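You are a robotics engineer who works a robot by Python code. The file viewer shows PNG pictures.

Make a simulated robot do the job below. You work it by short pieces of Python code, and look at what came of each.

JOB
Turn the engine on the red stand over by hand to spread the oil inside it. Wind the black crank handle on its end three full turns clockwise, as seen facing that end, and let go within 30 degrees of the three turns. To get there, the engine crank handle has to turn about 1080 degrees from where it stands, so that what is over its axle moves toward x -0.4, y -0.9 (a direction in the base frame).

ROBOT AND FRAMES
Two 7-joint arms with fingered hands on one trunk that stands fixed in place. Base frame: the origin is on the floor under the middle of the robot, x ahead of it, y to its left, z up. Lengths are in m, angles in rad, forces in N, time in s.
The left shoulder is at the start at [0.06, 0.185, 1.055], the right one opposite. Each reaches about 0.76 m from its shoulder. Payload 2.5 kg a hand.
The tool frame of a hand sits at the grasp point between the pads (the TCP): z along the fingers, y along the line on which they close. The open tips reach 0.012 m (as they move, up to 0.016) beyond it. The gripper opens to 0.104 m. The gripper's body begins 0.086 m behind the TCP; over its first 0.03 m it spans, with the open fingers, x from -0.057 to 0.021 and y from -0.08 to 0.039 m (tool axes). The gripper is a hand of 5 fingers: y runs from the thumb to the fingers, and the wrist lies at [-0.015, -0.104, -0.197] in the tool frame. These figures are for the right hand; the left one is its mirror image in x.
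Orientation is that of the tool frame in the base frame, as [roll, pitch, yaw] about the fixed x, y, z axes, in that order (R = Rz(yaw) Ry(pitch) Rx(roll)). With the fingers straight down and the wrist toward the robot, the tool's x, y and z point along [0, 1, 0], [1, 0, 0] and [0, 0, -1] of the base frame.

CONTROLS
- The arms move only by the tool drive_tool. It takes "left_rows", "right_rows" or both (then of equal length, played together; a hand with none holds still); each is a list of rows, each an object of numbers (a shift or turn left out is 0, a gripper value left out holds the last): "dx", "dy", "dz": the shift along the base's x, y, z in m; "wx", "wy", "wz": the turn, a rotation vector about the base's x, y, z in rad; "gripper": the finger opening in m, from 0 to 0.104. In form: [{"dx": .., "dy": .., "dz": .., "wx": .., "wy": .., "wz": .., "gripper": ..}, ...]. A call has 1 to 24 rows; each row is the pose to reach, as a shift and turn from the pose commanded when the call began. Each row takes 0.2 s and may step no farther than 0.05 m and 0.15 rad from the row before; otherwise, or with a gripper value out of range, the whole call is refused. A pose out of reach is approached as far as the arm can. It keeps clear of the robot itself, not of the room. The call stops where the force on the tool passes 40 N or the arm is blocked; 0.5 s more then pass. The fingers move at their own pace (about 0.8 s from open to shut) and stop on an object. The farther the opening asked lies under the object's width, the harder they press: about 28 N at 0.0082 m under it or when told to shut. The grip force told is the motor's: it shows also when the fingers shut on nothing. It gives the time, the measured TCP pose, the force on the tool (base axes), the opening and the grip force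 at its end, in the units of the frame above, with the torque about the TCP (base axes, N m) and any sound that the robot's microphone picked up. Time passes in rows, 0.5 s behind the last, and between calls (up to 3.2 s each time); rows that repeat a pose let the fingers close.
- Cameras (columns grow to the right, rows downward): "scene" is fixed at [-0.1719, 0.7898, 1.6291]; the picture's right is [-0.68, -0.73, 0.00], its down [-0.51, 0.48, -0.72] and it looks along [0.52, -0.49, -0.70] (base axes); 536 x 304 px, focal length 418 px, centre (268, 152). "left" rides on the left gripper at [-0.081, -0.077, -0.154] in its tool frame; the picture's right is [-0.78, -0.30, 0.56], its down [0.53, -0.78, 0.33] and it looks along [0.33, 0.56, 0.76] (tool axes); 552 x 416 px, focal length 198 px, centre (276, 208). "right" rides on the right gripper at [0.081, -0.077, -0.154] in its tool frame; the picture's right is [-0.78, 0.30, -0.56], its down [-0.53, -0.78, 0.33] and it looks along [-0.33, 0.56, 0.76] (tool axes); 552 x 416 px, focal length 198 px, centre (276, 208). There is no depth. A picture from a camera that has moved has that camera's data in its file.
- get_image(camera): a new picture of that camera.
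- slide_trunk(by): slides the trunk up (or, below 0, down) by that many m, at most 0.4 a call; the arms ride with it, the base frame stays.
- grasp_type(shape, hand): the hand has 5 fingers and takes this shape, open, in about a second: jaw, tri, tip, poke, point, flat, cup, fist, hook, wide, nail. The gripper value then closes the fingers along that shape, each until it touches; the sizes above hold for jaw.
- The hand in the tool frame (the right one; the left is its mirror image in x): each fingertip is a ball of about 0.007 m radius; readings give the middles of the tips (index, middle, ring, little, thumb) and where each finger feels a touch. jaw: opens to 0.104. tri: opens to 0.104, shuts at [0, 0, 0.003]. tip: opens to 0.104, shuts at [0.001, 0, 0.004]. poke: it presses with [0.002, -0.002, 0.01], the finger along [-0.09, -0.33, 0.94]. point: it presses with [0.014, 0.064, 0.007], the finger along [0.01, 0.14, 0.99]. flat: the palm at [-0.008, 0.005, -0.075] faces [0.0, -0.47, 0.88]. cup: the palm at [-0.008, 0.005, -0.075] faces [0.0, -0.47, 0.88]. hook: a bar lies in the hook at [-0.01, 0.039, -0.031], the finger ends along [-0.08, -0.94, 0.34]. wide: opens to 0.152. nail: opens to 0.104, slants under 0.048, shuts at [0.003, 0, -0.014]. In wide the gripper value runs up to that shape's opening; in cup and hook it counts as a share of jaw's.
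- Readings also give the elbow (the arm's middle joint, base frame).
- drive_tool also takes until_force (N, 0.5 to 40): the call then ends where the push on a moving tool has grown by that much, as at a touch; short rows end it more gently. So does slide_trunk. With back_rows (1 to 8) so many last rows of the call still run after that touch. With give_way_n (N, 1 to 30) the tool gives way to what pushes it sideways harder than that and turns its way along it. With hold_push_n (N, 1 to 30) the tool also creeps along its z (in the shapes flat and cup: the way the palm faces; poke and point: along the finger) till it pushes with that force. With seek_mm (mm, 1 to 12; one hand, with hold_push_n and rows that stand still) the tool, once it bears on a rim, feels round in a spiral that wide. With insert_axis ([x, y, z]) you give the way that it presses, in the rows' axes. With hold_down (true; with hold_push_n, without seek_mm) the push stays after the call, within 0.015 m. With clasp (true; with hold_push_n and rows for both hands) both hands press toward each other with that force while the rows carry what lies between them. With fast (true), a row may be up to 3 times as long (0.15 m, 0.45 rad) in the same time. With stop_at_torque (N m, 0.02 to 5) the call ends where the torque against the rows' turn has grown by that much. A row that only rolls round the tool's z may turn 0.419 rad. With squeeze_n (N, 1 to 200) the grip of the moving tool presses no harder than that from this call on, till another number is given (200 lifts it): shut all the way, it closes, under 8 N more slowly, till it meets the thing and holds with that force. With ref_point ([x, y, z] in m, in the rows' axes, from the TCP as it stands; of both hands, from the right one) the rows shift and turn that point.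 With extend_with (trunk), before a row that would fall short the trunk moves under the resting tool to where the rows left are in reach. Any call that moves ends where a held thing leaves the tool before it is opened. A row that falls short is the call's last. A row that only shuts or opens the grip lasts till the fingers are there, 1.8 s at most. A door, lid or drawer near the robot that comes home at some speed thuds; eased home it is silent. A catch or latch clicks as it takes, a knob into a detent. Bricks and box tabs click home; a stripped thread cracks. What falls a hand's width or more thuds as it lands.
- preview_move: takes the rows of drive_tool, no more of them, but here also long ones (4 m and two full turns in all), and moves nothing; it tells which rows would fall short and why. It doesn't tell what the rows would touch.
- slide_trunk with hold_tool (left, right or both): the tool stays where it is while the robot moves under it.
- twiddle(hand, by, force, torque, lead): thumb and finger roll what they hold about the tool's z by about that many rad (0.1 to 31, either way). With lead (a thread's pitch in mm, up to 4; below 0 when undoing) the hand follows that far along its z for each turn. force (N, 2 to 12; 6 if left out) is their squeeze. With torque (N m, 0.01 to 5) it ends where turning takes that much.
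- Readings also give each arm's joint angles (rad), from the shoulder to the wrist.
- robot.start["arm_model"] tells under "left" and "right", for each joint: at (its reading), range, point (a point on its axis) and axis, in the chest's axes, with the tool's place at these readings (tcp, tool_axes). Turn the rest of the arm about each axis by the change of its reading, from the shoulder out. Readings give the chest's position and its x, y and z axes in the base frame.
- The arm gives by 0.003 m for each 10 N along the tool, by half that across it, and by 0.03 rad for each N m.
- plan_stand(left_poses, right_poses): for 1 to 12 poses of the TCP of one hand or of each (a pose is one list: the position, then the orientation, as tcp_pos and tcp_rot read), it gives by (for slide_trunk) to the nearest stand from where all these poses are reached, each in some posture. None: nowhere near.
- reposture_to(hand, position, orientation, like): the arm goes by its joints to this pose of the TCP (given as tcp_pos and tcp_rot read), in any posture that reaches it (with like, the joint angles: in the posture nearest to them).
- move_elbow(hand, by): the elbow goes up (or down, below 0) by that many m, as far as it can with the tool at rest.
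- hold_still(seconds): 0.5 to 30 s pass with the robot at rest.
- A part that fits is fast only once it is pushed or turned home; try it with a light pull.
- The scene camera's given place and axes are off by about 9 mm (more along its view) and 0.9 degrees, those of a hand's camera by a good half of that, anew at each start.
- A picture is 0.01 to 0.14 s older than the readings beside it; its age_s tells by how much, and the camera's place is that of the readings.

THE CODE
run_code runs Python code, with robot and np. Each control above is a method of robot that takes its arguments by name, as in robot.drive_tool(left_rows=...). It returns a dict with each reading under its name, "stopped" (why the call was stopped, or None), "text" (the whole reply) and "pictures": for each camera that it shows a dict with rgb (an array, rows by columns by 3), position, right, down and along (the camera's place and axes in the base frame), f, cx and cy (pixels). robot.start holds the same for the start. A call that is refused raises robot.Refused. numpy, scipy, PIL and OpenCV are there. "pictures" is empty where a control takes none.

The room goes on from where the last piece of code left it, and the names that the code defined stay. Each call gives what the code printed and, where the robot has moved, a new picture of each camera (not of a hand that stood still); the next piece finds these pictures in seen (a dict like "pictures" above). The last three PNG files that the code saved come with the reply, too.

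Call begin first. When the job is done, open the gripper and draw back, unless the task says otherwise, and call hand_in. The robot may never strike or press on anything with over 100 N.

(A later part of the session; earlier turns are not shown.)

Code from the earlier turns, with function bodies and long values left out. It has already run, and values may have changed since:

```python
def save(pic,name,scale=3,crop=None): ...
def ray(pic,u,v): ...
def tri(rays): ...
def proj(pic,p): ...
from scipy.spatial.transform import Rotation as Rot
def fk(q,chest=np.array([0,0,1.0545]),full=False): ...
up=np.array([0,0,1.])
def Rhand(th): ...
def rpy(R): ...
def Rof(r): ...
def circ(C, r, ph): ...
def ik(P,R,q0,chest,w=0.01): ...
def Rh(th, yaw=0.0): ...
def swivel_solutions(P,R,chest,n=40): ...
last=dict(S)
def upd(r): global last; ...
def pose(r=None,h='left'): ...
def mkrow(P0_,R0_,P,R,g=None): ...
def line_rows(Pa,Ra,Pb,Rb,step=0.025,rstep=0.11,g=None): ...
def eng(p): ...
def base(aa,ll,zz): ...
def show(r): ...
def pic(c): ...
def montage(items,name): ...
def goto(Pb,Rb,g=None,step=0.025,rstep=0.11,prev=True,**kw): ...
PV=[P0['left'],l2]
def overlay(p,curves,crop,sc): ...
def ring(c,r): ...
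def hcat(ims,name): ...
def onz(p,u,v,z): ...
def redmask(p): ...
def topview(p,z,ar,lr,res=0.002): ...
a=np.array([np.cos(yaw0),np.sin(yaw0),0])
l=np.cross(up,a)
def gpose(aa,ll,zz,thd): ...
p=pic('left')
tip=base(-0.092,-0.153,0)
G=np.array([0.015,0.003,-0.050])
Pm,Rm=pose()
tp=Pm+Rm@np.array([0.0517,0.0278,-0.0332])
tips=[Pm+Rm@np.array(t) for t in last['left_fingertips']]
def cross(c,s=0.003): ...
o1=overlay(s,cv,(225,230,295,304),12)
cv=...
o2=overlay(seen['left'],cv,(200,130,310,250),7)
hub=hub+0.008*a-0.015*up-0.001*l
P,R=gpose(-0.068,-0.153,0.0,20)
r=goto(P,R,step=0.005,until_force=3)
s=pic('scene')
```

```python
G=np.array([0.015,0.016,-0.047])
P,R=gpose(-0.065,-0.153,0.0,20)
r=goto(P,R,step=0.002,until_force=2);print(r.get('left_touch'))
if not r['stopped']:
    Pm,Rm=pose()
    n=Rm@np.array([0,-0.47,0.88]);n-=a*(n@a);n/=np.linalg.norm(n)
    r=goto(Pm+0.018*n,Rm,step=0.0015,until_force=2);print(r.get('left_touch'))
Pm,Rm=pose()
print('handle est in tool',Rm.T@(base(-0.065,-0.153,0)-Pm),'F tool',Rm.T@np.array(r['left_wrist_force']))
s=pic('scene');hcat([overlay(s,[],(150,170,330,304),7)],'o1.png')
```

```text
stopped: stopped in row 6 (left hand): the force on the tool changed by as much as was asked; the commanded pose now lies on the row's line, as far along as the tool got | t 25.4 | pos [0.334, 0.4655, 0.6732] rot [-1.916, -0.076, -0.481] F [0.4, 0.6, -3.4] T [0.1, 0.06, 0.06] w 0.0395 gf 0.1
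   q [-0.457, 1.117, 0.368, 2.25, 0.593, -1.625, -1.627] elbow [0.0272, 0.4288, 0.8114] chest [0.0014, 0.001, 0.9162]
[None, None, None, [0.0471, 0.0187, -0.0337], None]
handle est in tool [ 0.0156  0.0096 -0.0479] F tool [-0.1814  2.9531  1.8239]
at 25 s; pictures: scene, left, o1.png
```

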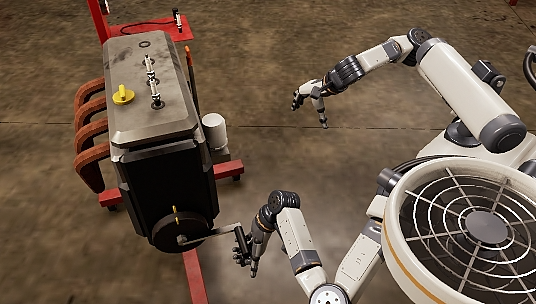

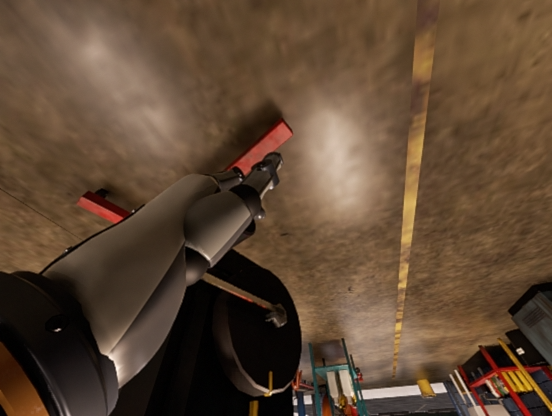

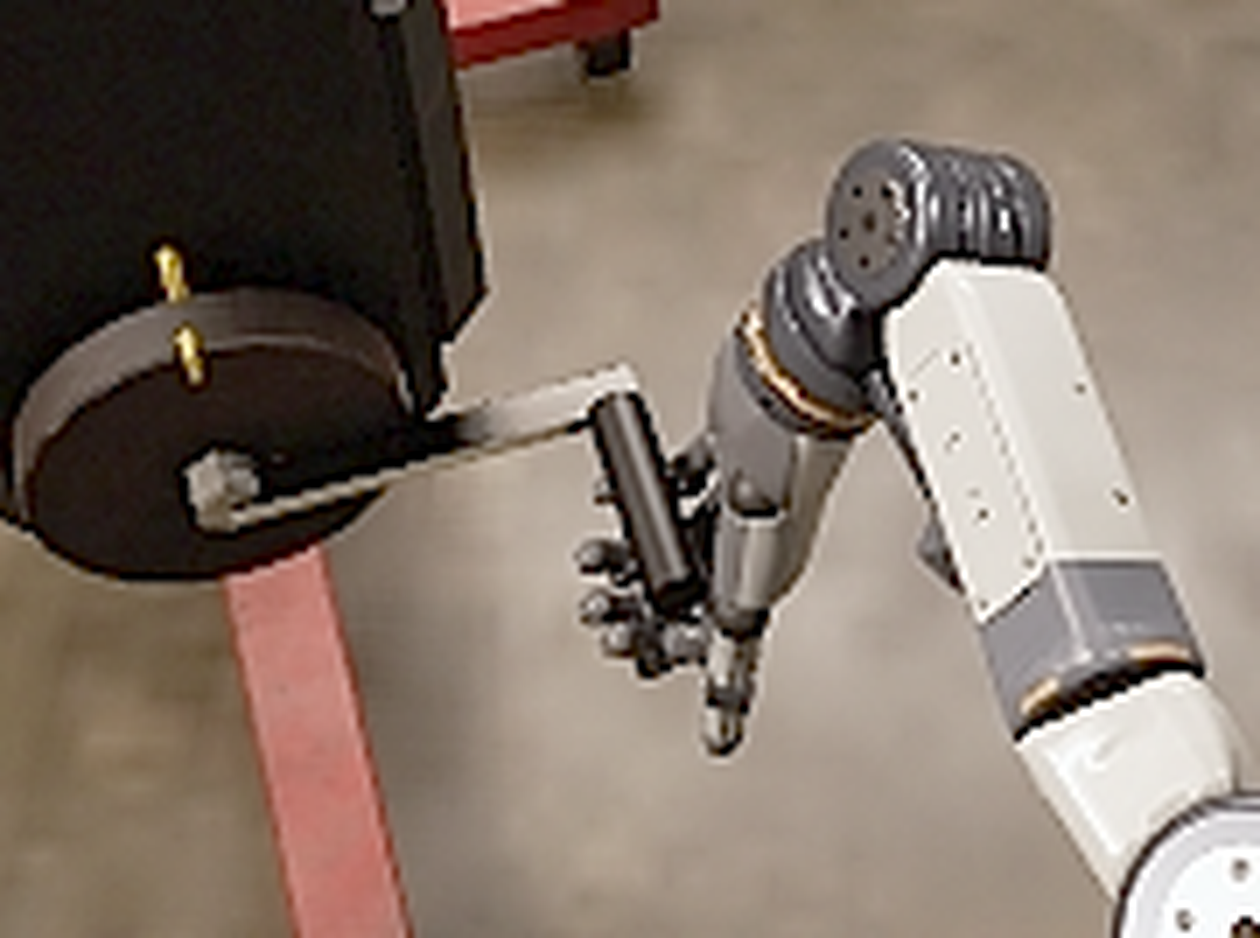

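```python
Pm,Rm=pose()
n=Rm@np.array([0,-0.1,1.0]);n-=a*(n@a);n/=np.linalg.norm(n)
r=goto(Pm+0.003*n,Rm,step=0.0015);print(r.get('left_touch'))
Pm,Rm=pose()
n=Rm@np.array([0,-0.5,0.87]);n-=a*(n@a);n/=np.linalg.norm(n)
r=goto(Pm+0.018*n,Rm,step=0.0015,until_force=2);print(r.get('left_touch'))
Pm,Rm=pose()
print('handle est in tool',Rm.T@(base(-0.065,-0.153,0)-Pm),'F tool',Rm.T@np.array(r['left_wrist_force']),'T tool',Rm.T@np.array(r['left_wrist_torque']))
s=pic('scene');hcat([overlay(s,[],(150,170,330,304),7)],'o1.png')
```

```text
stopped: None | t 26.0 | pos [0.3357, 0.4692, 0.6726] rot [-1.917, -0.077, -0.482] F [0.3, 1.8, 0.3] T [0.02, 0.0, -0.01] w 0.0394 gf 0.1
   q [-0.457, 1.117, 0.368, 2.239, 0.595, -1.616, -1.634] elbow [0.0272, 0.4288, 0.8114] chest [0.0013, 0.0009, 0.9162]
[None, None, None, [0.047, 0.0177, -0.035], None]
stopped: stopped in row 11 (left hand): the force on the tool changed by as much as was asked; the commanded pose now lies on the row's line, as far along as the tool got | t 28.7 | pos [0.3412, 0.4783, 0.6739] rot [-1.918, -0.078, -0.486] F [-1.1, -0.4, 0.0] T [0.01, 0.0, -0.04] w 0.0394 gf 0.0
   q [-0.456, 1.122, 0.389, 2.201, 0.614, -1.593, -1.667] elbow [0.0269, 0.4321, 0.8087] chest [0.0013, 0.0009, 0.9162]
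[None, None, None, [0.0495, 0.0262, -0.0638], None]
handle est in tool [ 0.0154  0.0154 -0.0613] F tool [-0.7834  0.2376 -0.8366] T tool [0.0057 0.0366 0.0182]
at 29 s; pictures: scene, left, o1.png
```

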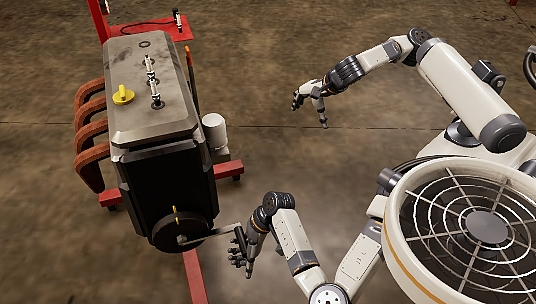

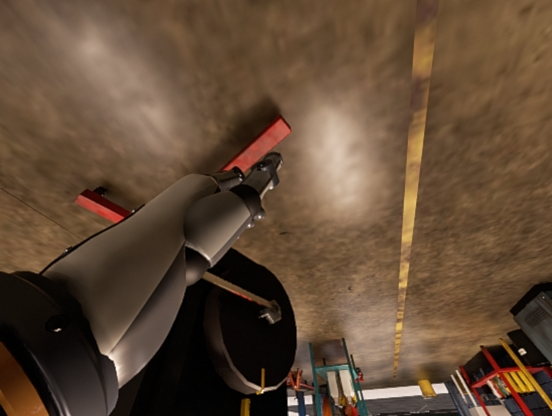

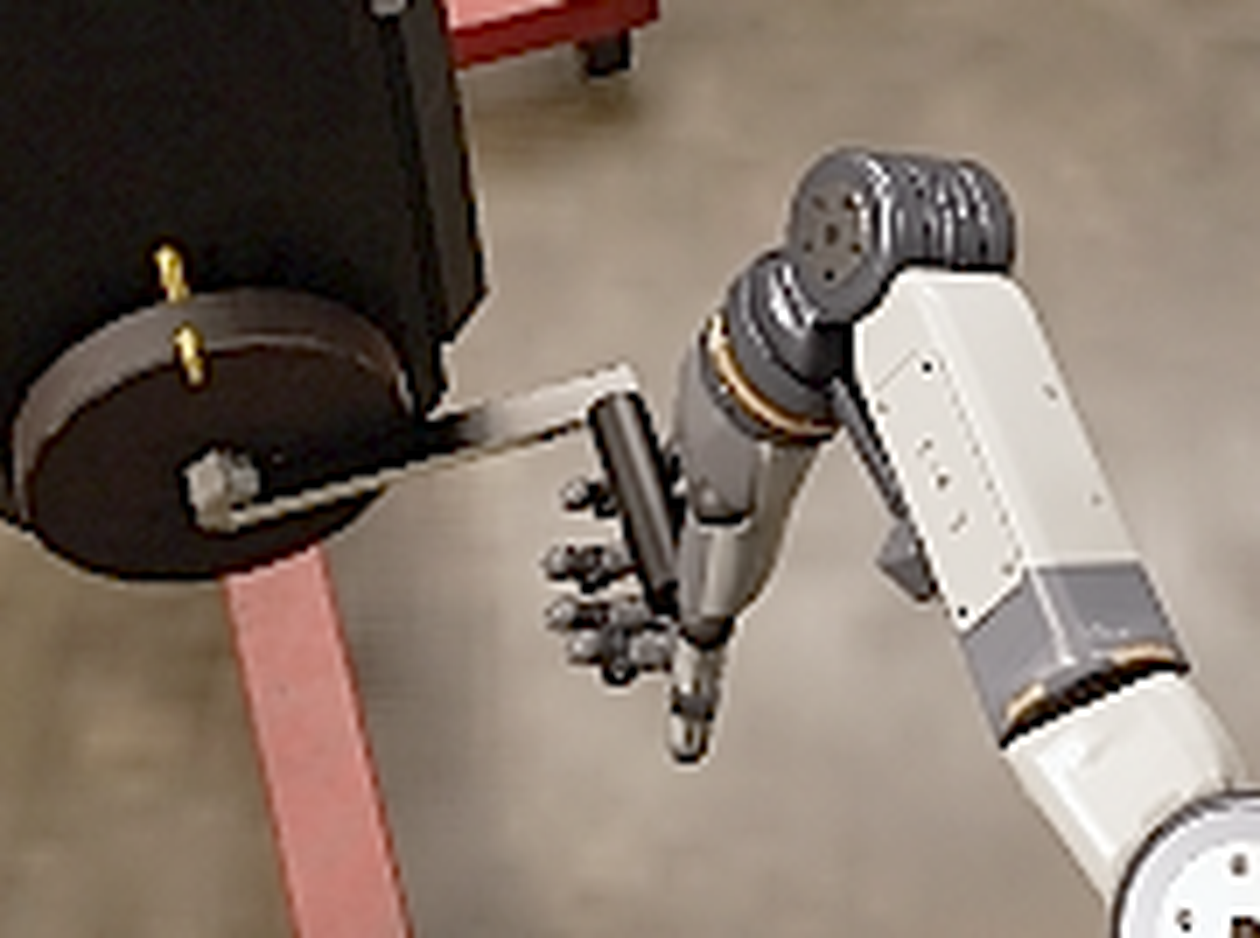

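```python
Pm,Rm=pose()
n=Rm@np.array([0,-0.002,-0.005]);n-=a*(n@a)
r=goto(Pm+n,Rm,step=0.002);print(r.get('left_touch'))
for g in (0.08,0.06,0.045):
    r=upd(robot.drive_tool(left_rows=[dict(gripper=g)]*2,squeeze_n=12));show(r)
    Pm,Rm=pose()
    print(g,r.get('left_touch'),r['left_fingertips'],'F tool',Rm.T@np.array(r['left_wrist_force']))
    if np.linalg.norm(r['left_wrist_force'])>6: break
print('handle est in tool',Rm.T@(base(-0.065,-0.153,0)-Pm))
s=pic('scene');hcat([overlay(s,[],(150,170,330,304),7)],'o1.png')
```

```text
stopped: None | t 29.8 | pos [0.3373, 0.4757, 0.6786] rot [-1.918, -0.078, -0.484] F [-0.2, -0.7, 0.4] T [-0.02, -0.02, 0.02] w 0.0395 gf 0.0
   q [-0.454, 1.126, 0.394, 2.22, 0.62, -1.613, -1.658] elbow [0.03, 0.431, 0.8091] chest [0.0013, 0.0009, 0.9162]
None
stopped: None | t 31.1 | pos [0.3385, 0.4757, 0.6777] rot [-1.914, -0.072, -0.478] F [2.0, -0.6, -1.0] T [0.29, 0.11, 0.15] w 0.0297 gf 2.0
   q [-0.449, 1.131, 0.38, 2.218, 0.611, -1.616, -1.648] elbow [0.0293, 0.4315, 0.8099] chest [0.0015, 0.0011, 0.9162]
0.08 [None, None, None, [0.0471, 0.0201, -0.04], None] [[-0.0069, 0.0198, -0.0254], [0.0095, 0.0218, -0.0203], [0.0275, 0.017, -0.0245], [0.0441, 0.0137, -0.0351], [-0.0398, 0.0519, -0.0441]] F tool [1.9746 0.9479 0.75  ]
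stopped: None | t 32.8 | pos [0.3385, 0.4758, 0.6781] rot [-1.913, -0.07, -0.478] F [1.5, 1.5, -0.1] T [0.4, 0.1, 0.1] w 0.0244 gf 6.4
   q [-0.447, 1.134, 0.379, 2.218, 0.613, -1.618, -1.648] elbow [0.0293, 0.4315, 0.8099] chest [0.0016, 0.0012, 0.9162]
0.06 [None, None, None, [0.0475, 0.0201, -0.0404], None] [[-0.0074, 0.0113, -0.0316], [0.0102, 0.0137, -0.0273], [0.0271, 0.0102, -0.0308], [0.0461, 0.014, -0.0354], [-0.0389, 0.0529, -0.0429]] F tool [ 0.6333 -0.5422  1.9532]
stopped: None | t 33.7 | pos [0.339, 0.476, 0.6797] rot [-1.907, -0.068, -0.48] F [1.4, 1.5, -0.7] T [0.43, 0.09, 0.13] w 0.0221 gf 11.2
   q [-0.447, 1.136, 0.375, 2.22, 0.607, -1.618, -1.644] elbow [0.03, 0.4304, 0.8104] chest [0.0016, 0.0013, 0.9162]
0.045 [[-0.008, 0.0298, -0.0582], None, [0.0295, 0.03, -0.0582], [0.0466, 0.0204, -0.0397], None] [[-0.007, 0.0083, -0.0365], [0.01, 0.0112, -0.0306], [0.0276, 0.0072, -0.0335], [0.0452, 0.0139, -0.0363], [-0.0389, 0.0529, -0.0429]] F tool [0.5003 0.0423 2.109 ]
handle est in tool [ 0.0155  0.0191 -0.0568]
at 34 s; pictures: scene, left, o1.png
```

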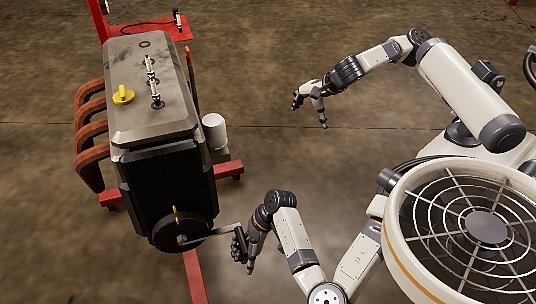

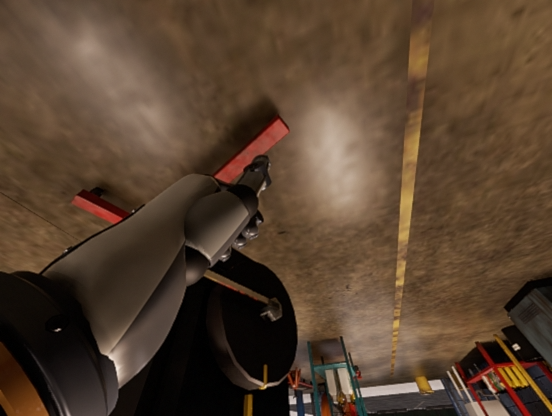

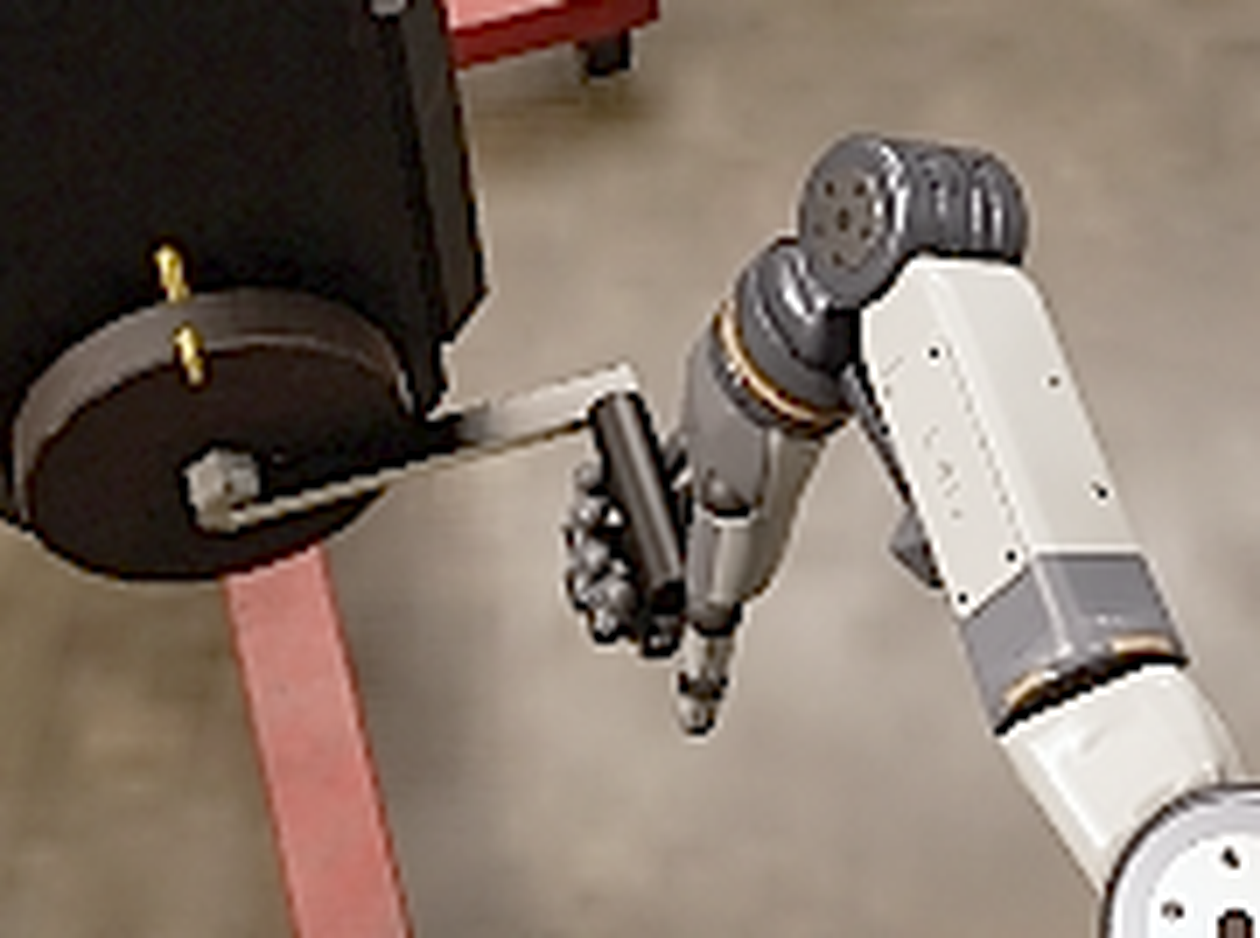

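```python
def rep(r):
    Pm,Rm=pose(r);F=np.array(r.get('left_mean force',r['left_wrist_force']));T=np.array(r['left_wrist_torque'])
    Tg=T-np.cross(Rm@G,F)
    print(' touch',r.get('left_touch'));print(' tips',r['left_fingertips'])
    print(' F tool',Rm.T@F,'F eng',np.array([F@a,F@l,F[2]]),'T about G eng',np.array([Tg@a,Tg@l,Tg[2]]),'G eng',eng(Pm+Rm@G))
G=np.array([0.015,0.019,-0.055])
for g,sq in ((0.0,12),(0.0,20)):
    r=upd(robot.drive_tool(left_rows=[dict(gripper=g)]*4,squeeze_n=sq));show(r);rep(r)
    if np.linalg.norm(r['left_wrist_force'])>10: break
s=pic('scene');hcat([overlay(s,[],(150,170,330,304),7)],'o1.png')
```

```text
stopped: None | t 35.0 | pos [0.3387, 0.4758, 0.6793] rot [-1.908, -0.07, -0.481] F [0.0, 0.5, -3.1] T [0.59, 0.02, 0.08] w 0.0196 gf 12.2
   q [-0.45, 1.133, 0.375, 2.222, 0.604, -1.618, -1.644] elbow [0.0311, 0.4324, 0.8114] chest [0.0016, 0.0013, 0.9162]
 touch [[-0.01, 0.0261, -0.0601], None, [0.0312, 0.029, -0.0583], [0.0467, 0.0203, -0.0402], None]
 tips [[-0.0077, 0.0065, -0.0388], [0.0101, 0.007, -0.0341], [0.0265, 0.0056, -0.0374], [0.0467, 0.0147, -0.0364], [-0.0389, 0.0529, -0.0429]]
 F tool [0.0305 1.6668 1.5545] F eng [ 0.2156  0.9071 -2.08  ] T about G eng [0.4047 0.2422 0.0561] G eng [-0.0656 -0.1515 -0.0009]
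stopped: None | t 36.3 | pos [0.3379, 0.4741, 0.6774] rot [-1.906, -0.071, -0.483] F [0.7, 1.2, -6.1] T [0.65, -0.03, 0.06] w 0.0153 gf 19.9
   q [-0.45, 1.133, 0.374, 2.224, 0.597, -1.614, -1.641] elbow [0.0311, 0.4324, 0.8114] chest [0.0017, 0.0014, 0.9162]
 touch [[-0.0104, 0.0266, -0.0581], [0.0096, 0.008, -0.046], [0.0305, 0.0289, -0.0571], [0.0473, 0.0191, -0.0397], None]
 tips [[-0.0067, 0.0039, -0.0428], [0.0102, 0.0036, -0.0424], [0.0267, 0.0039, -0.0424], [0.0445, 0.0131, -0.0364], [-0.0389, 0.0529, -0.0429]]
 F tool [0.0652 3.9511 2.3552] F eng [ 0.4258  0.9062 -4.49  ] T about G eng [0.3384 0.1927 0.0238] G eng [-0.0657 -0.1534 -0.0029]
at 36 s; pictures: scene, left, o1.png
```

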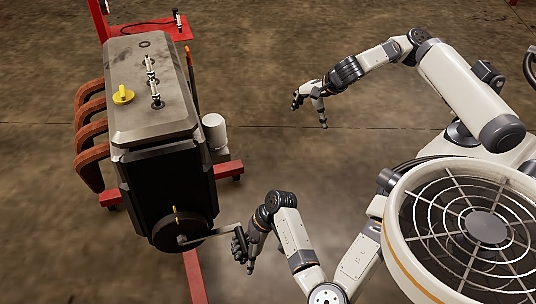

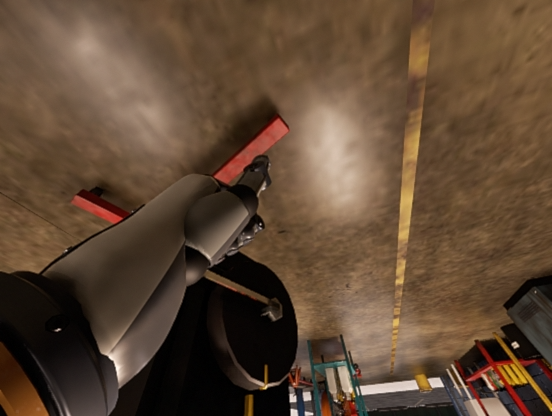

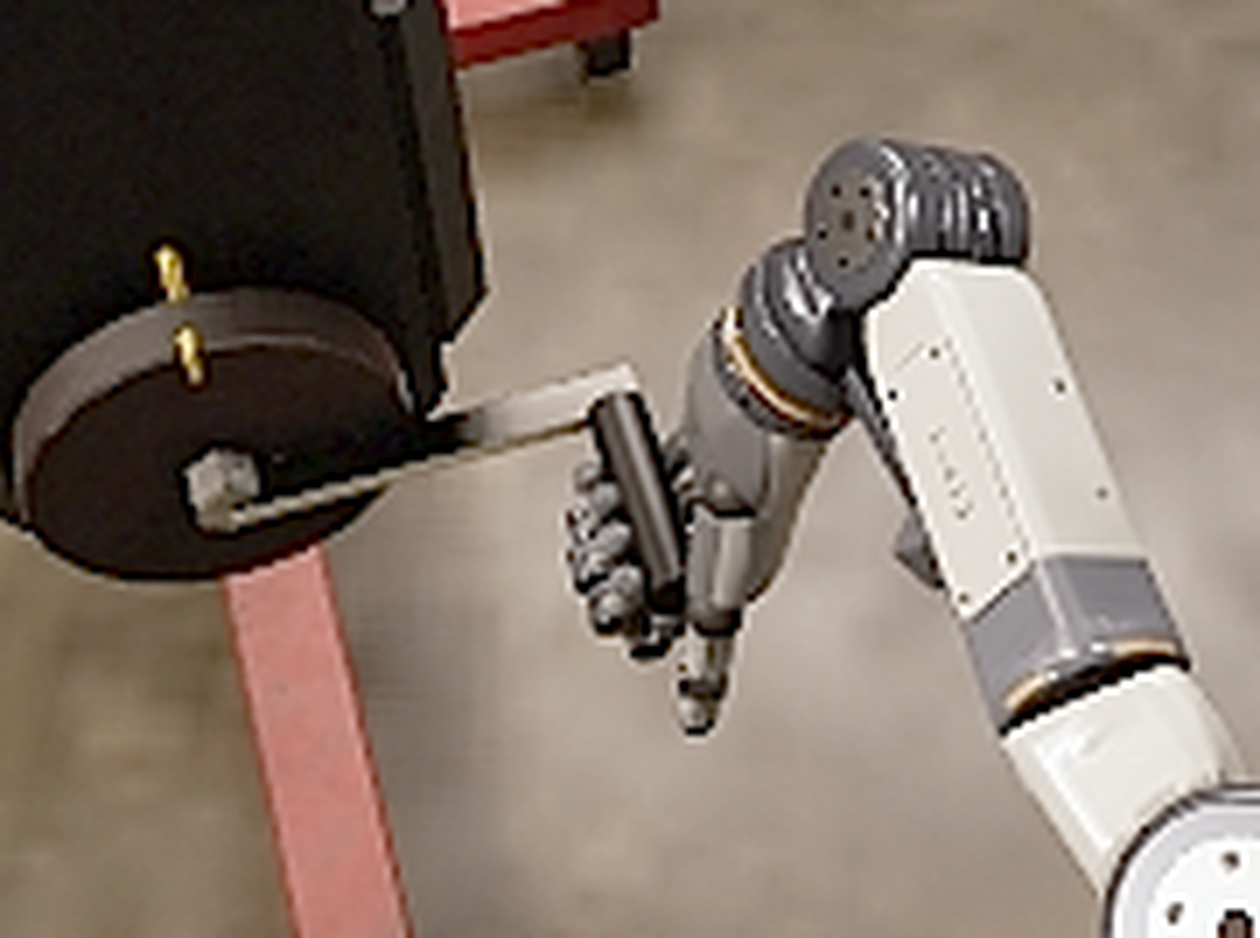

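```python
G=np.array([0.015,0.016,-0.056])
Pc,Rc=pose()
Pc=Pc+0.0*up
g0=eng(Pc+Rc@G);print('G eng',g0)
Rc0=Rc.copy()
cir=dict(a=g0[0],l=g0[1]+0.152,z=g0[2],r=0.152,ta=0.0,tz=0.0)
def swing(ph): # change of the hand's tilt from the start, rad (positive: fingers more down)
    return np.radians(-15*(1-np.cos(ph)))
def target(ph,c=None,dr=0,da=0):
    c=c or cir
    R=Rot.from_rotvec(-a*swing(ph)).as_matrix()@Rc0
    rr=c['r']+dr
    ll=-rr*np.cos(ph);zz=-rr*np.sin(ph)
    g=base(c['a']+da+c['ta']*ll+c['tz']*zz,c['l']+ll,c['z']+zz)
    return g-R@G,R
for p_ in (0,np.pi): print(target(p_)[1][:,2]@up)
rows=[mkrow(Pc,Rc,*target(p_)) for p_ in np.radians(np.arange(1,25)*15)]
print(robot.preview_move(left_rows=rows)['text'])
```

```text
G eng [-0.0659 -0.1534  0.0003]
-0.32813271488430146
0.18700005961176291
every row is in reach
left fingertips at the last pose, as now bent (base frame): [[0.312, 0.442, 0.689], [0.327, 0.434, 0.691], [0.342, 0.426, 0.691], [0.36, 0.42, 0.682], [0.279, 0.439, 0.641]]
at 36 s; pictures: scene
```

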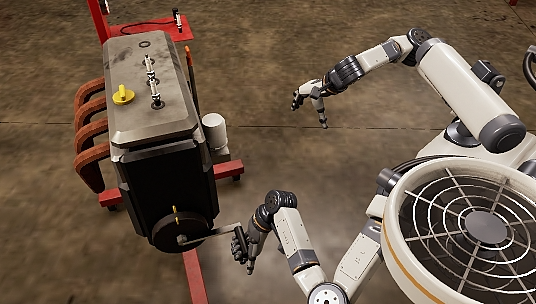

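```python
ph=0.0;LOG=[]
def turn(deg,n,**kw):
    global ph,Pc,Rc
    phs=ph+np.radians(deg)*np.arange(1,n+1)/n
    T=[target(p_) for p_ in phs]
    rows=[mkrow(Pc,Rc,*t) for t in T]
    r=upd(robot.drive_tool(left_rows=rows,**kw))
    Pm,Rm=pose(r)
    if r['stopped']:
        print('STOP',r['stopped']);Pc,Rc=Pm,Rm
    else:
        ph=phs[-1];Pc,Rc=T[-1]
    g=eng(Pm+Rm@G)
    pm=np.arctan2(-(g[2]-cir['z']),-(g[1]-cir['l']));pm=ph+(pm-ph+np.pi)%(2*np.pi)-np.pi
    if r['stopped']: ph=pm
    F=np.array(r['left_wrist_force']);Tq=np.array(r['left_wrist_torque'])-np.cross(Rm@G,F)
    er=-l*np.cos(pm)-up*np.sin(pm);et=l*np.sin(pm)-up*np.cos(pm)
    rad=np.hypot(g[1]-cir['l'],g[2]-cir['z'])
    d=dict(ph=np.degrees(ph),pm=np.degrees(pm),g=g,rad=rad,Fr=F@er,Ft=F@et,Fa=F@a,Ta=Tq@a,Tl=Tq@l,Tz=Tq[2],w=r['left_grip_width'],gf=r['left_grasp_force'])
    LOG.append(d)
    print('ph %.1f meas %.1f g %s rad %.4f | Fr %.1f Ft %.1f Fa %.1f | T %.2f %.2f %.2f | w %.4f gf %.1f'%(d['ph'],d['pm'],g,rad,d['Fr'],d['Ft'],d['Fa'],d['Ta'],d['Tl'],d['Tz'],d['w'],d['gf']),[x for x in r['text'].split('\n') if 'sound' in x or 'heard' in x or 'microphone' in x])
    return r
for i in range(2):
    r=turn(6,4)
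    print(r.get('left_touch'),r['left_fingertips'])
    if r['stopped'] or np.linalg.norm(r['left_wrist_force'])>25: break
s=pic('scene');hcat([overlay(s,[],(130,170,330,304),7)],'o1.png')
```

```text
ph 6.0 meas 3.9 g [-0.0658 -0.1479 -0.0098] rad 0.1469 | Fr -8.1 Ft -2.8 Fa -0.1 | T -0.07 0.03 0.02 | w 0.0114 gf 19.8 []
[[-0.0067, 0.0029, -0.0512], [0.0105, -0.0001, -0.0522], [0.0263, 0.0019, -0.0507], None, None] [[-0.007, 0.0005, -0.046], [0.0101, -0.002, -0.0479], [0.0271, -0.0011, -0.0462], [0.0451, 0.0106, -0.0387], [-0.0389, 0.0529, -0.0429]]
ph 12.0 meas 8.0 g [-0.0661 -0.1475 -0.0202] rad 0.1475 | Fr -7.9 Ft -16.9 Fa -9.3 | T -0.11 0.16 0.12 | w 0.0081 gf 19.7 []
[[-0.0068, -0.0009, -0.0556], [0.0093, -0.004, -0.0548], [0.0272, -0.0027, -0.0532], None, [-0.0115, -0.0052, -0.0778]] [[-0.007, -0.0022, -0.0501], [0.01, -0.0059, -0.0512], [0.027, -0.004, -0.0491], [0.0456, 0.0067, -0.041], [-0.0519, 0.0468, -0.0414]]
at 39 s; pictures: scene, left, o1.png
```

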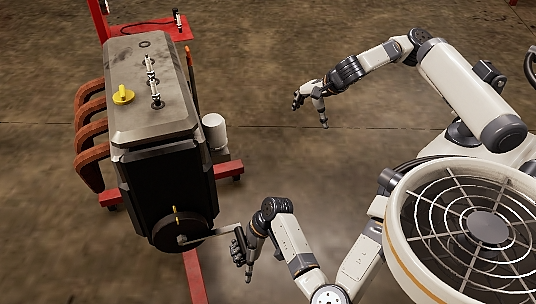

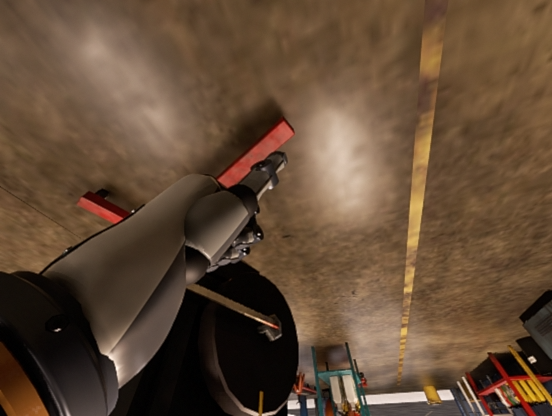

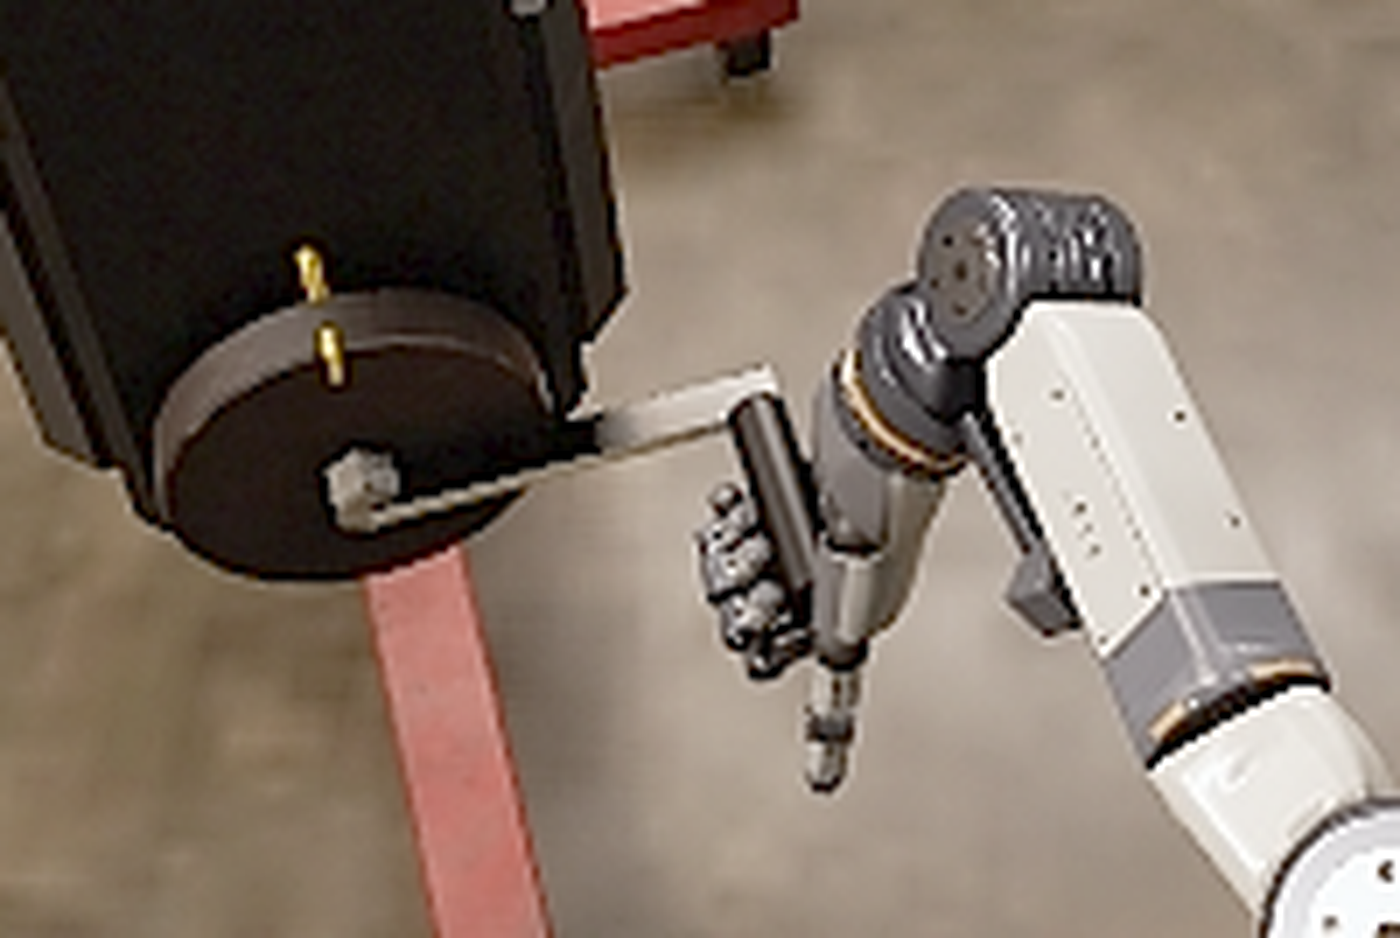

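```python
r=turn(-6,3);rep(r)
items=[]
for sh in ('cup','fist','nail','tri','jaw'):
    r=robot.grasp_type(shape=sh,hand='right');print(sh,'open',r['right_fingertips'])
    r=robot.drive_tool(right_rows=[dict(gripper=0.0)]);print(sh,'shut',r['right_fingertips'],r['right_grip_width'])
    items.append((pic('scene'),(280,60,350,140),4.5))
r=upd(robot.drive_tool(right_rows=[dict(gripper=0.104)]));show(r)
montage(items,'shapes.png')
```

```text
ph 6.0 meas 5.2 g [-0.0653 -0.1479 -0.0131] rad 0.1471 | Fr -11.5 Ft 1.5 Fa -1.4 | T -0.02 0.09 -0.18 | w 0.0074 gf 19.8 []
 touch [[-0.007, 0.0003, -0.0537], [0.0099, -0.0026, -0.0567], [0.0273, -0.0001, -0.0535], [0.0507, 0.0211, -0.0647], [-0.013, -0.0001, -0.073]]
 tips [[-0.0071, -0.0037, -0.0497], [0.0099, -0.0064, -0.0527], [0.0269, -0.0046, -0.0511], [0.0446, 0.0053, -0.044], [-0.0502, 0.0486, -0.041]]
 F tool [-1.9222 -3.5604 10.9899] F eng [-1.358  11.6214 -0.5   ] T about G eng [-0.0233  0.087  -0.1796] G eng [-0.0653 -0.1479 -0.0131]
cup open [[0.0191, 0.0946, -0.0238], [-0.0085, 0.1101, -0.0227], [-0.0366, 0.0981, -0.0263], [-0.0608, 0.071, -0.0324], [0.0554, 0.0365, -0.0315]]
cup shut [[0.0087, 0.0219, -0.0007], [-0.0098, 0.0171, 0.0045], [-0.0274, 0.0107, -0.004], [-0.0626, 0.0741, -0.036], [0.0543, 0.0402, -0.0342]] 0.0001
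fist open [[0.0053, -0.0058, -0.054], [-0.01, -0.0079, -0.0518], [-0.0248, -0.0099, -0.0587], [-0.038, -0.0101, -0.0609], [0.0209, 0.021, -0.0211]]
fist shut [[0.0051, -0.0065, -0.057], [-0.0094, -0.007, -0.0583], [-0.0249, -0.0099, -0.0627], [-0.037, -0.0094, -0.0662], [0.0196, 0.0177, -0.019]] 0.0001
nail open [[0.0012, 0.0567, 0.0031], [-0.0084, -0.0041, -0.048], [-0.0253, -0.0094, -0.0571], [-0.0372, -0.0102, -0.0638], [0.0032, -0.0539, 0.0032]]
nail shut [[0.0043, 0.0045, -0.0125], [-0.008, -0.0033, -0.0465], [-0.025, -0.0071, -0.0546], [-0.0353, -0.0081, -0.0629], [0.002, -0.0087, -0.0135]] 0.0
tri open [[0.0083, 0.0551, 0.0043], [-0.0088, 0.0555, 0.0048], [-0.025, -0.0071, -0.0546], [-0.0353, -0.0081, -0.0629], [0.0011, -0.0563, 0.0041]]
tri shut [[0.0085, 0.0259, 0.003], [-0.0088, 0.004, 0.0044], [-0.025, -0.0071, -0.0546], [-0.036, -0.0078, -0.0607], [-0.0004, -0.0092, 0.0034]] 0.0088
jaw open [[0.0066, 0.057, 0.0031], [-0.011, 0.0563, 0.0044], [-0.0283, 0.053, 0.0018], [-0.0438, 0.0488, -0.0157], [0.0004, -0.0553, 0.0026]]
jaw shut [[0.0061, 0.036, 0.0037], [-0.011, 0.0042, 0.0037], [-0.0279, 0.0042, -0.0004], [-0.043, 0.0053, -0.012], [0.0006, -0.0038, 0.0029]] 0.0105
stopped: None | t 65.9 | pos [0.3409, 0.4789, 0.6634] rot [-1.911, -0.072, -0.482] F [3.6, 9.6, -0.4] T [0.0, 0.09, -0.03] w 0.006 gf 20.0
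   q [-0.454, 1.124, 0.344, 2.183, 0.583, -1.566, -1.648] elbow [0.0273, 0.4288, 0.8088] chest [0.0001, 0.0006, 0.9162]
at 66 s; pictures: scene, left, shapes.png
```

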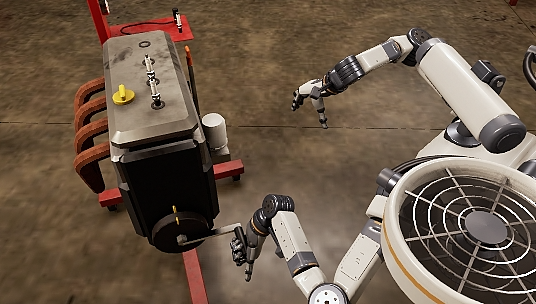

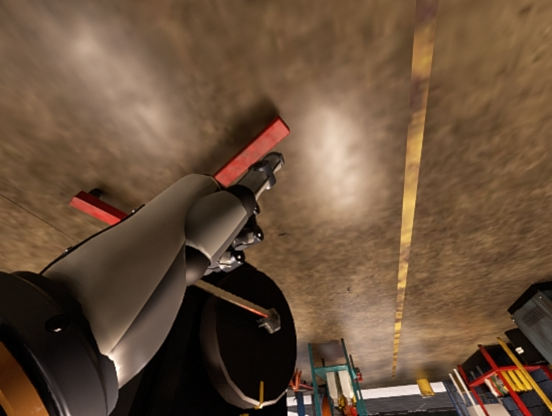

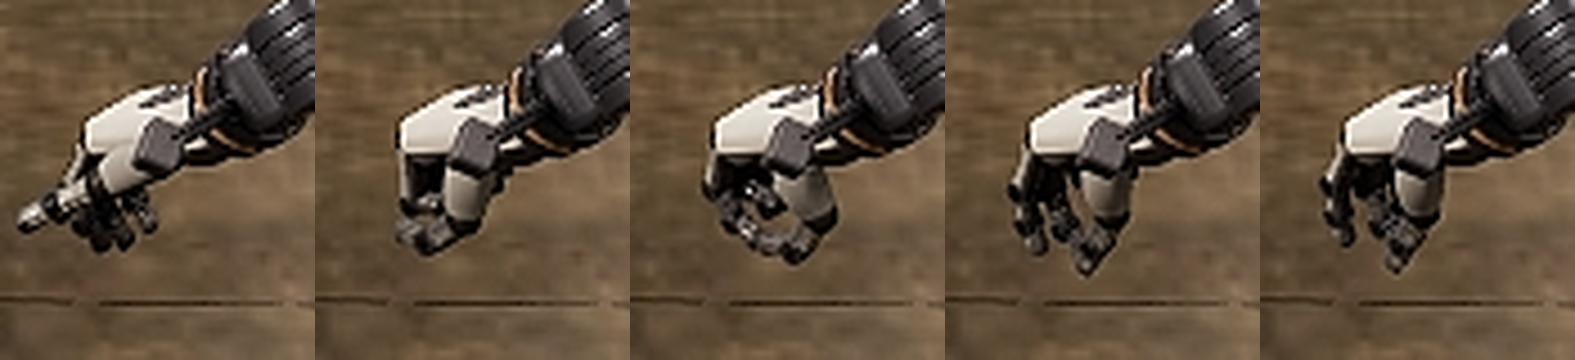

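```python
r=upd(robot.drive_tool(left_rows=[dict(gripper=0.104)]*3));show(r);rep(r)
HP=lambda aa=-0.065: base(aa,-0.1535,0.0)
Pm,Rm=pose();print('handle in tool',Rm.T@(HP()-Pm))
G=np.array([0.015,0.006,-0.054])
P,R=gpose(-0.066,-0.1535,0.0,20)
r=goto(P,R,step=0.003);rep(r)
if np.linalg.norm(r['left_wrist_force'])<4:
    P,R=gpose(-0.16,-0.1535,0.0,20)
    r=goto(P,R,step=0.006,until_force=4);rep(r)
```

```text
stopped: None | t 68.3 | pos [0.3407, 0.479, 0.6638] rot [-1.916, -0.074, -0.483] F [-0.1, -3.3, -0.8] T [0.03, -0.04, 0.08] w 0.0397 gf 0.1
   q [-0.457, 1.124, 0.347, 2.182, 0.585, -1.562, -1.648] elbow [0.0264, 0.4312, 0.8063] chest [0.0002, -0.0003, 0.9176]
 touch None
 tips [[-0.0079, 0.0326, -0.0163], [0.0096, 0.0372, -0.0099], [0.0278, 0.031, -0.0152], [0.0473, 0.0206, -0.0299], [-0.0494, 0.0474, -0.0415]]
 F tool [ 0.1018  0.98   -0.362 ] F eng [ 0.1303 -0.6788 -0.79  ] T about G eng [-0.0056 -0.0337  0.0805] G eng [-0.0655 -0.1477 -0.0127]
handle in tool [ 0.0167  0.0061 -0.0657]
stopped: None | t 69.4 | pos [0.3336, 0.4639, 0.667] rot [-1.922, -0.077, -0.479] F [1.0, 0.3, 0.5] T [-0.01, 0.01, -0.03] w 0.0397 gf 0.1
   q [-0.463, 1.117, 0.349, 2.241, 0.586, -1.606, -1.614] elbow [0.0259, 0.4324, 0.81] chest [0.0002, -0.0002, 0.9176]
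 touch None
 tips [[-0.0079, 0.0326, -0.0163], [0.0096, 0.0372, -0.0099], [0.0278, 0.031, -0.0152], [0.0473, 0.0206, -0.0299], [-0.0494, 0.0474, -0.0415]]
 F tool [ 0.7854 -0.6641  0.5311] F eng [0.7783 0.6959 0.5   ] T about G eng [ 0.0231 -0.0002 -0.0797] G eng [-0.0658 -0.159  -0.0004]
stopped: None | t 73.6 | pos [0.2515, 0.509, 0.6668] rot [-1.922, -0.078, -0.478] F [-0.8, 0.0, 1.0] T [0.0, -0.02, -0.02] w 0.0397 gf 0.1
   q [-0.866, 0.761, 0.866, 2.347, 0.6, -1.494, -1.972] elbow [-0.0707, 0.3829, 0.7877] chest [0.0002, -0.0002, 0.9176]
 touch None
 tips [[-0.0079, 0.0326, -0.0163], [0.0096, 0.0372, -0.0099], [0.0278, 0.031, -0.0152], [0.0473, 0.0206, -0.0299], [-0.0494, 0.0474, -0.0415]]
 F tool [-0.6303 -0.8615 -0.7076] F eng [-0.7245 -0.3394  1.    ] T about G eng [0.057  0.0039 0.0226] G eng [-0.1593 -0.153  -0.0006]
at 74 s; pictures: scene, left
```

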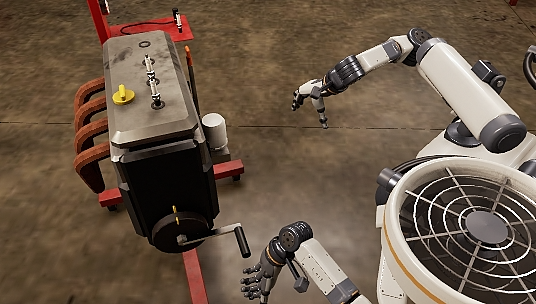

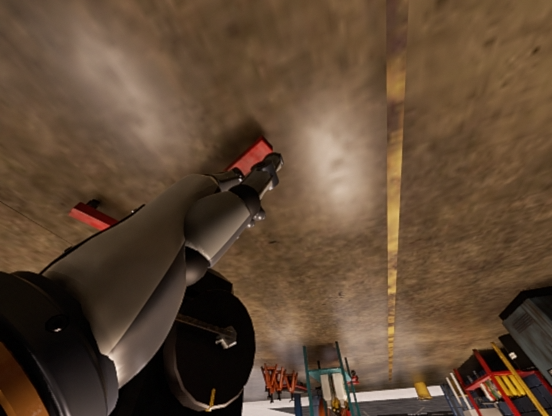

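```python
r=upd(robot.grasp_type(shape='jaw',hand='left'));print(r['left_fingertips'])
G=np.array([0.015,0.003,-0.045])
P,R=gpose(-0.15,-0.1535,0.0,25)
r=goto(P,R,step=0.006)
P,R=gpose(-0.063,-0.1535,0.0,25)
r=goto(P,R,step=0.005,until_force=3);rep(r)
s=pic('scene');hcat([overlay(s,[],(130,170,330,304),7)],'o1.png')
```

```text
[[-0.0058, 0.0579, 0.0035], [0.0118, 0.0588, 0.0039], [0.0267, 0.0591, -0.0004], [0.0442, 0.0572, -0.018], [-0.0059, -0.0535, 0.0024]]
stopped: None | t 75.7 | pos [0.2536, 0.4948, 0.6655] rot [-1.997, -0.079, -0.482] F [0.8, -1.1, 0.3] T [0.01, -0.01, -0.02] w 0.0957 gf 0.1
   q [-0.838, 0.801, 0.859, 2.346, 0.686, -1.557, -1.953] elbow [-0.063, 0.3906, 0.7854] chest [0.0002, -0.0002, 0.9176]
stopped: None | t 79.9 | pos [0.3344, 0.4597, 0.6636] rot [-2.005, -0.081, -0.466] F [-0.4, -0.1, -0.1] T [0.0, -0.01, -0.01] w 0.0957 gf 0.1
   q [-0.475, 1.182, 0.372, 2.211, 0.724, -1.583, -1.587] elbow [0.0339, 0.4373, 0.8221] chest [0.0002, -0.0002, 0.9176]
 touch None
 tips [[-0.006, 0.0588, 0.0036], [0.0107, 0.0586, 0.0031], [0.0267, 0.0591, -0.0004], [0.0432, 0.0577, -0.0192], [-0.001, -0.06, 0.0033]]
 F tool [-0.3195  0.1807 -0.2128] F eng [-0.3198 -0.2602 -0.1   ] T about G eng [-0.0045 -0.0047  0.0068] G eng [-0.0626 -0.1516 -0.0005]
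at 80 s; pictures: scene, left, o1.png
```

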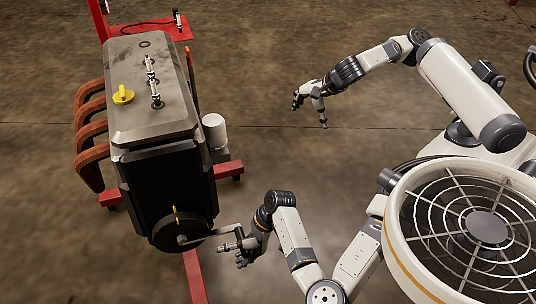

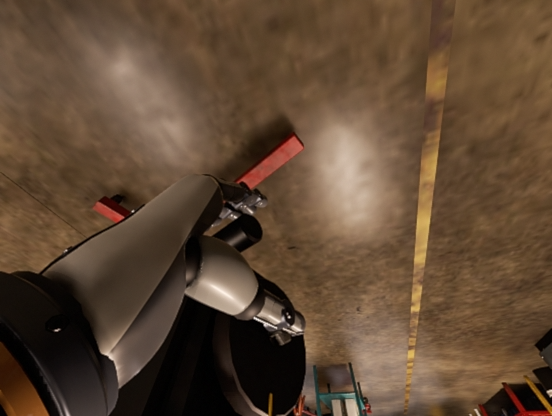

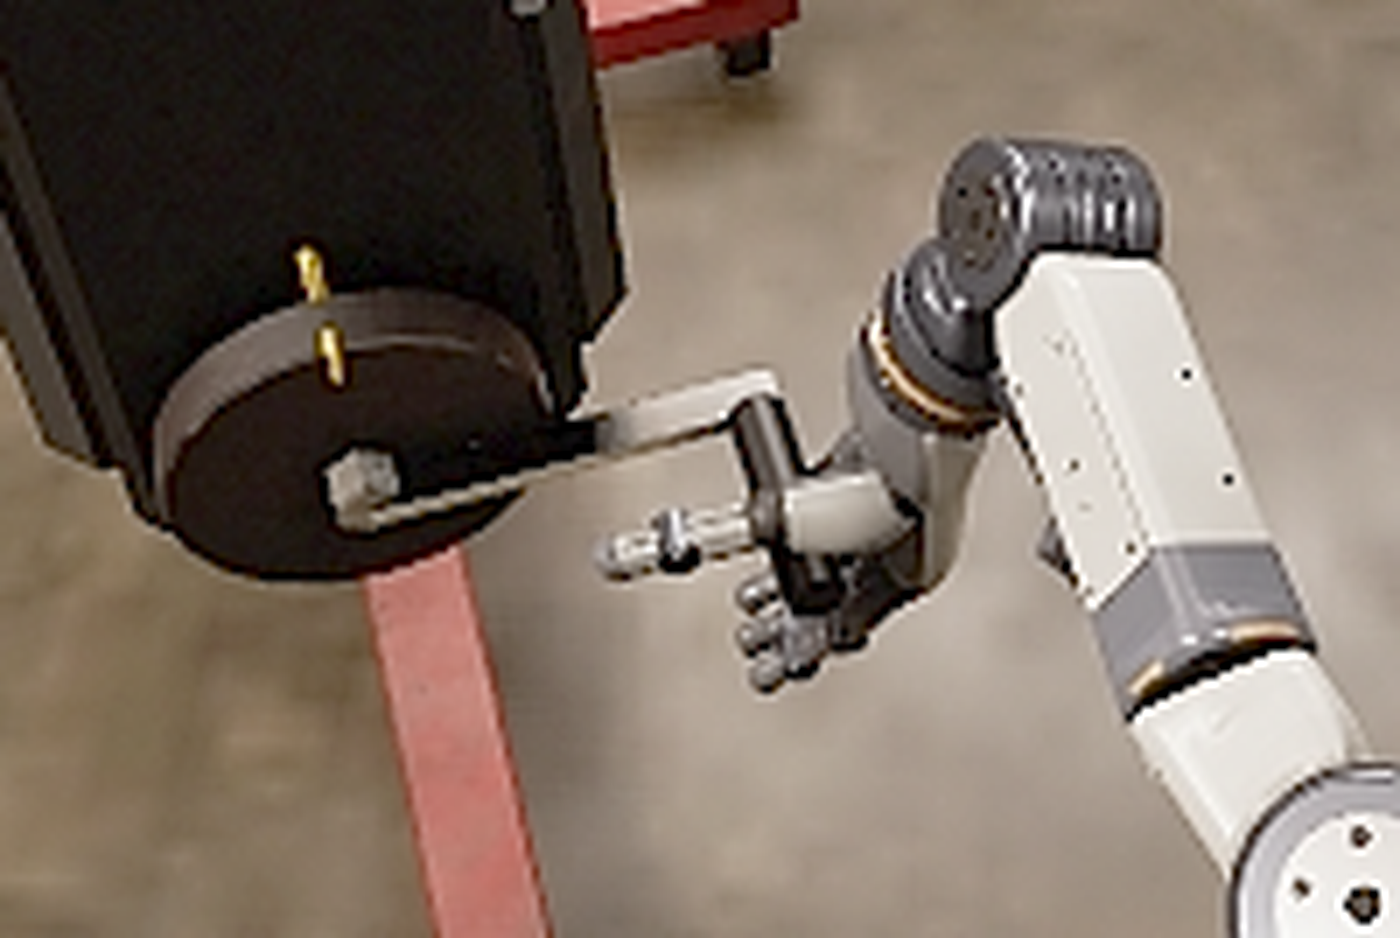

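```python
r=upd(robot.drive_tool(left_rows=[dict(gripper=0.03)]*3,squeeze_n=200));show(r);rep(r)
r=upd(robot.drive_tool(left_rows=[dict(gripper=0.0)]*3));show(r);rep(r)
p1=pic('left')
Pm,Rm=pose()
r=goto(Pm-0.025*up,Rm,step=0.002,until_force=3);rep(r)
Pm,Rm=pose();print('handle in tool',Rm.T@(HP(-0.063)-Pm))
s=pic('scene');hcat([overlay(s,[],(130,170,330,304),7)],'o1.png')
hcat([overlay(p1,[],(150,160,330,320),4.5),overlay(pic('left'),[],(150,160,330,320),4.5)],'o2.png')
```

```text
stopped: None | t 84.3 | pos [0.3344, 0.4595, 0.6636] rot [-2.005, -0.082, -0.467] F [0.0, -0.2, -0.1] T [0.02, -0.05, 0.01] w 0.0287 gf 0.1
   q [-0.476, 1.18, 0.375, 2.211, 0.726, -1.583, -1.588] elbow [0.0322, 0.4351, 0.8234] chest [0.0002, -0.0002, 0.9176]
 touch None
 tips [[-0.0064, 0.0213, 0.0041], [0.0109, 0.0231, 0.0044], [0.0269, 0.0224, 0.0], [0.0429, 0.025, -0.0124], [0.0002, -0.0231, 0.003]]
 F tool [-0.0346 -0.1001  0.0422] F eng [-0.0382  0.0815  0.07  ] T about G eng [ 0.0437 -0.0353  0.0106] G eng [-0.0626 -0.1518 -0.0005]
stopped: None | t 86.2 | pos [0.3354, 0.4599, 0.6598] rot [-1.996, -0.084, -0.469] F [0.6, -1.8, -6.4] T [0.47, -0.33, 0.05] w 0.0001 gf 27.2
   q [-0.482, 1.176, 0.365, 2.217, 0.703, -1.576, -1.58] elbow [0.0322, 0.4351, 0.8234] chest [0.0005, 0.0002, 0.9175]
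 touch [[-0.0092, 0.0121, -0.0412], None, None, None, None]
 tips [[-0.0068, 0.0051, 0.0053], [0.0117, 0.0031, 0.0019], [0.0262, 0.0001, -0.0001], [0.0429, 0.01, -0.0131], [0.0015, 0.002, -0.0014]]
 F tool [-0.0292  4.2193  1.186 ] F eng [ 0.3139 -0.6701 -4.32  ] T about G eng [ 0.37   -0.158   0.0449] G eng [-0.062  -0.1512 -0.0047]
stopped: stopped in row 6 (left hand): the force on the tool changed by as much as was asked; the commanded pose now lies on the row's line, as far along as the tool got | t 88.0 | pos [0.3343, 0.4619, 0.6563] rot [-2.004, -0.086, -0.469] F [1.3, 2.3, 0.8] T [-0.06, 0.04, 0.01] w 0.0001 gf 28.2
   q [-0.476, 1.176, 0.351, 2.199, 0.705, -1.557, -1.583] elbow [0.03, 0.4368, 0.8212] chest [0.0002, -0.0002, 0.9176]
 touch [None, None, None, None, [-0.0021, -0.013, -0.0434]]
 tips [[-0.0078, 0.0016, 0.004], [0.0108, 0.0024, 0.0029], [0.0262, 0.0001, -0.0001], [0.0429, 0.01, -0.0131], [0.0004, 0.0021, -0.0007]]
 F tool [ 0.1883 -1.822   2.0652] F eng [0.2016 2.6343 0.8   ] T about G eng [ 0.0085  0.0171 -0.0308] G eng [-0.0639 -0.1497 -0.0078]
handle in tool [ 0.0167 -0.0024 -0.0516]
at 88 s; pictures: scene, left, o1.png, o2.png
```

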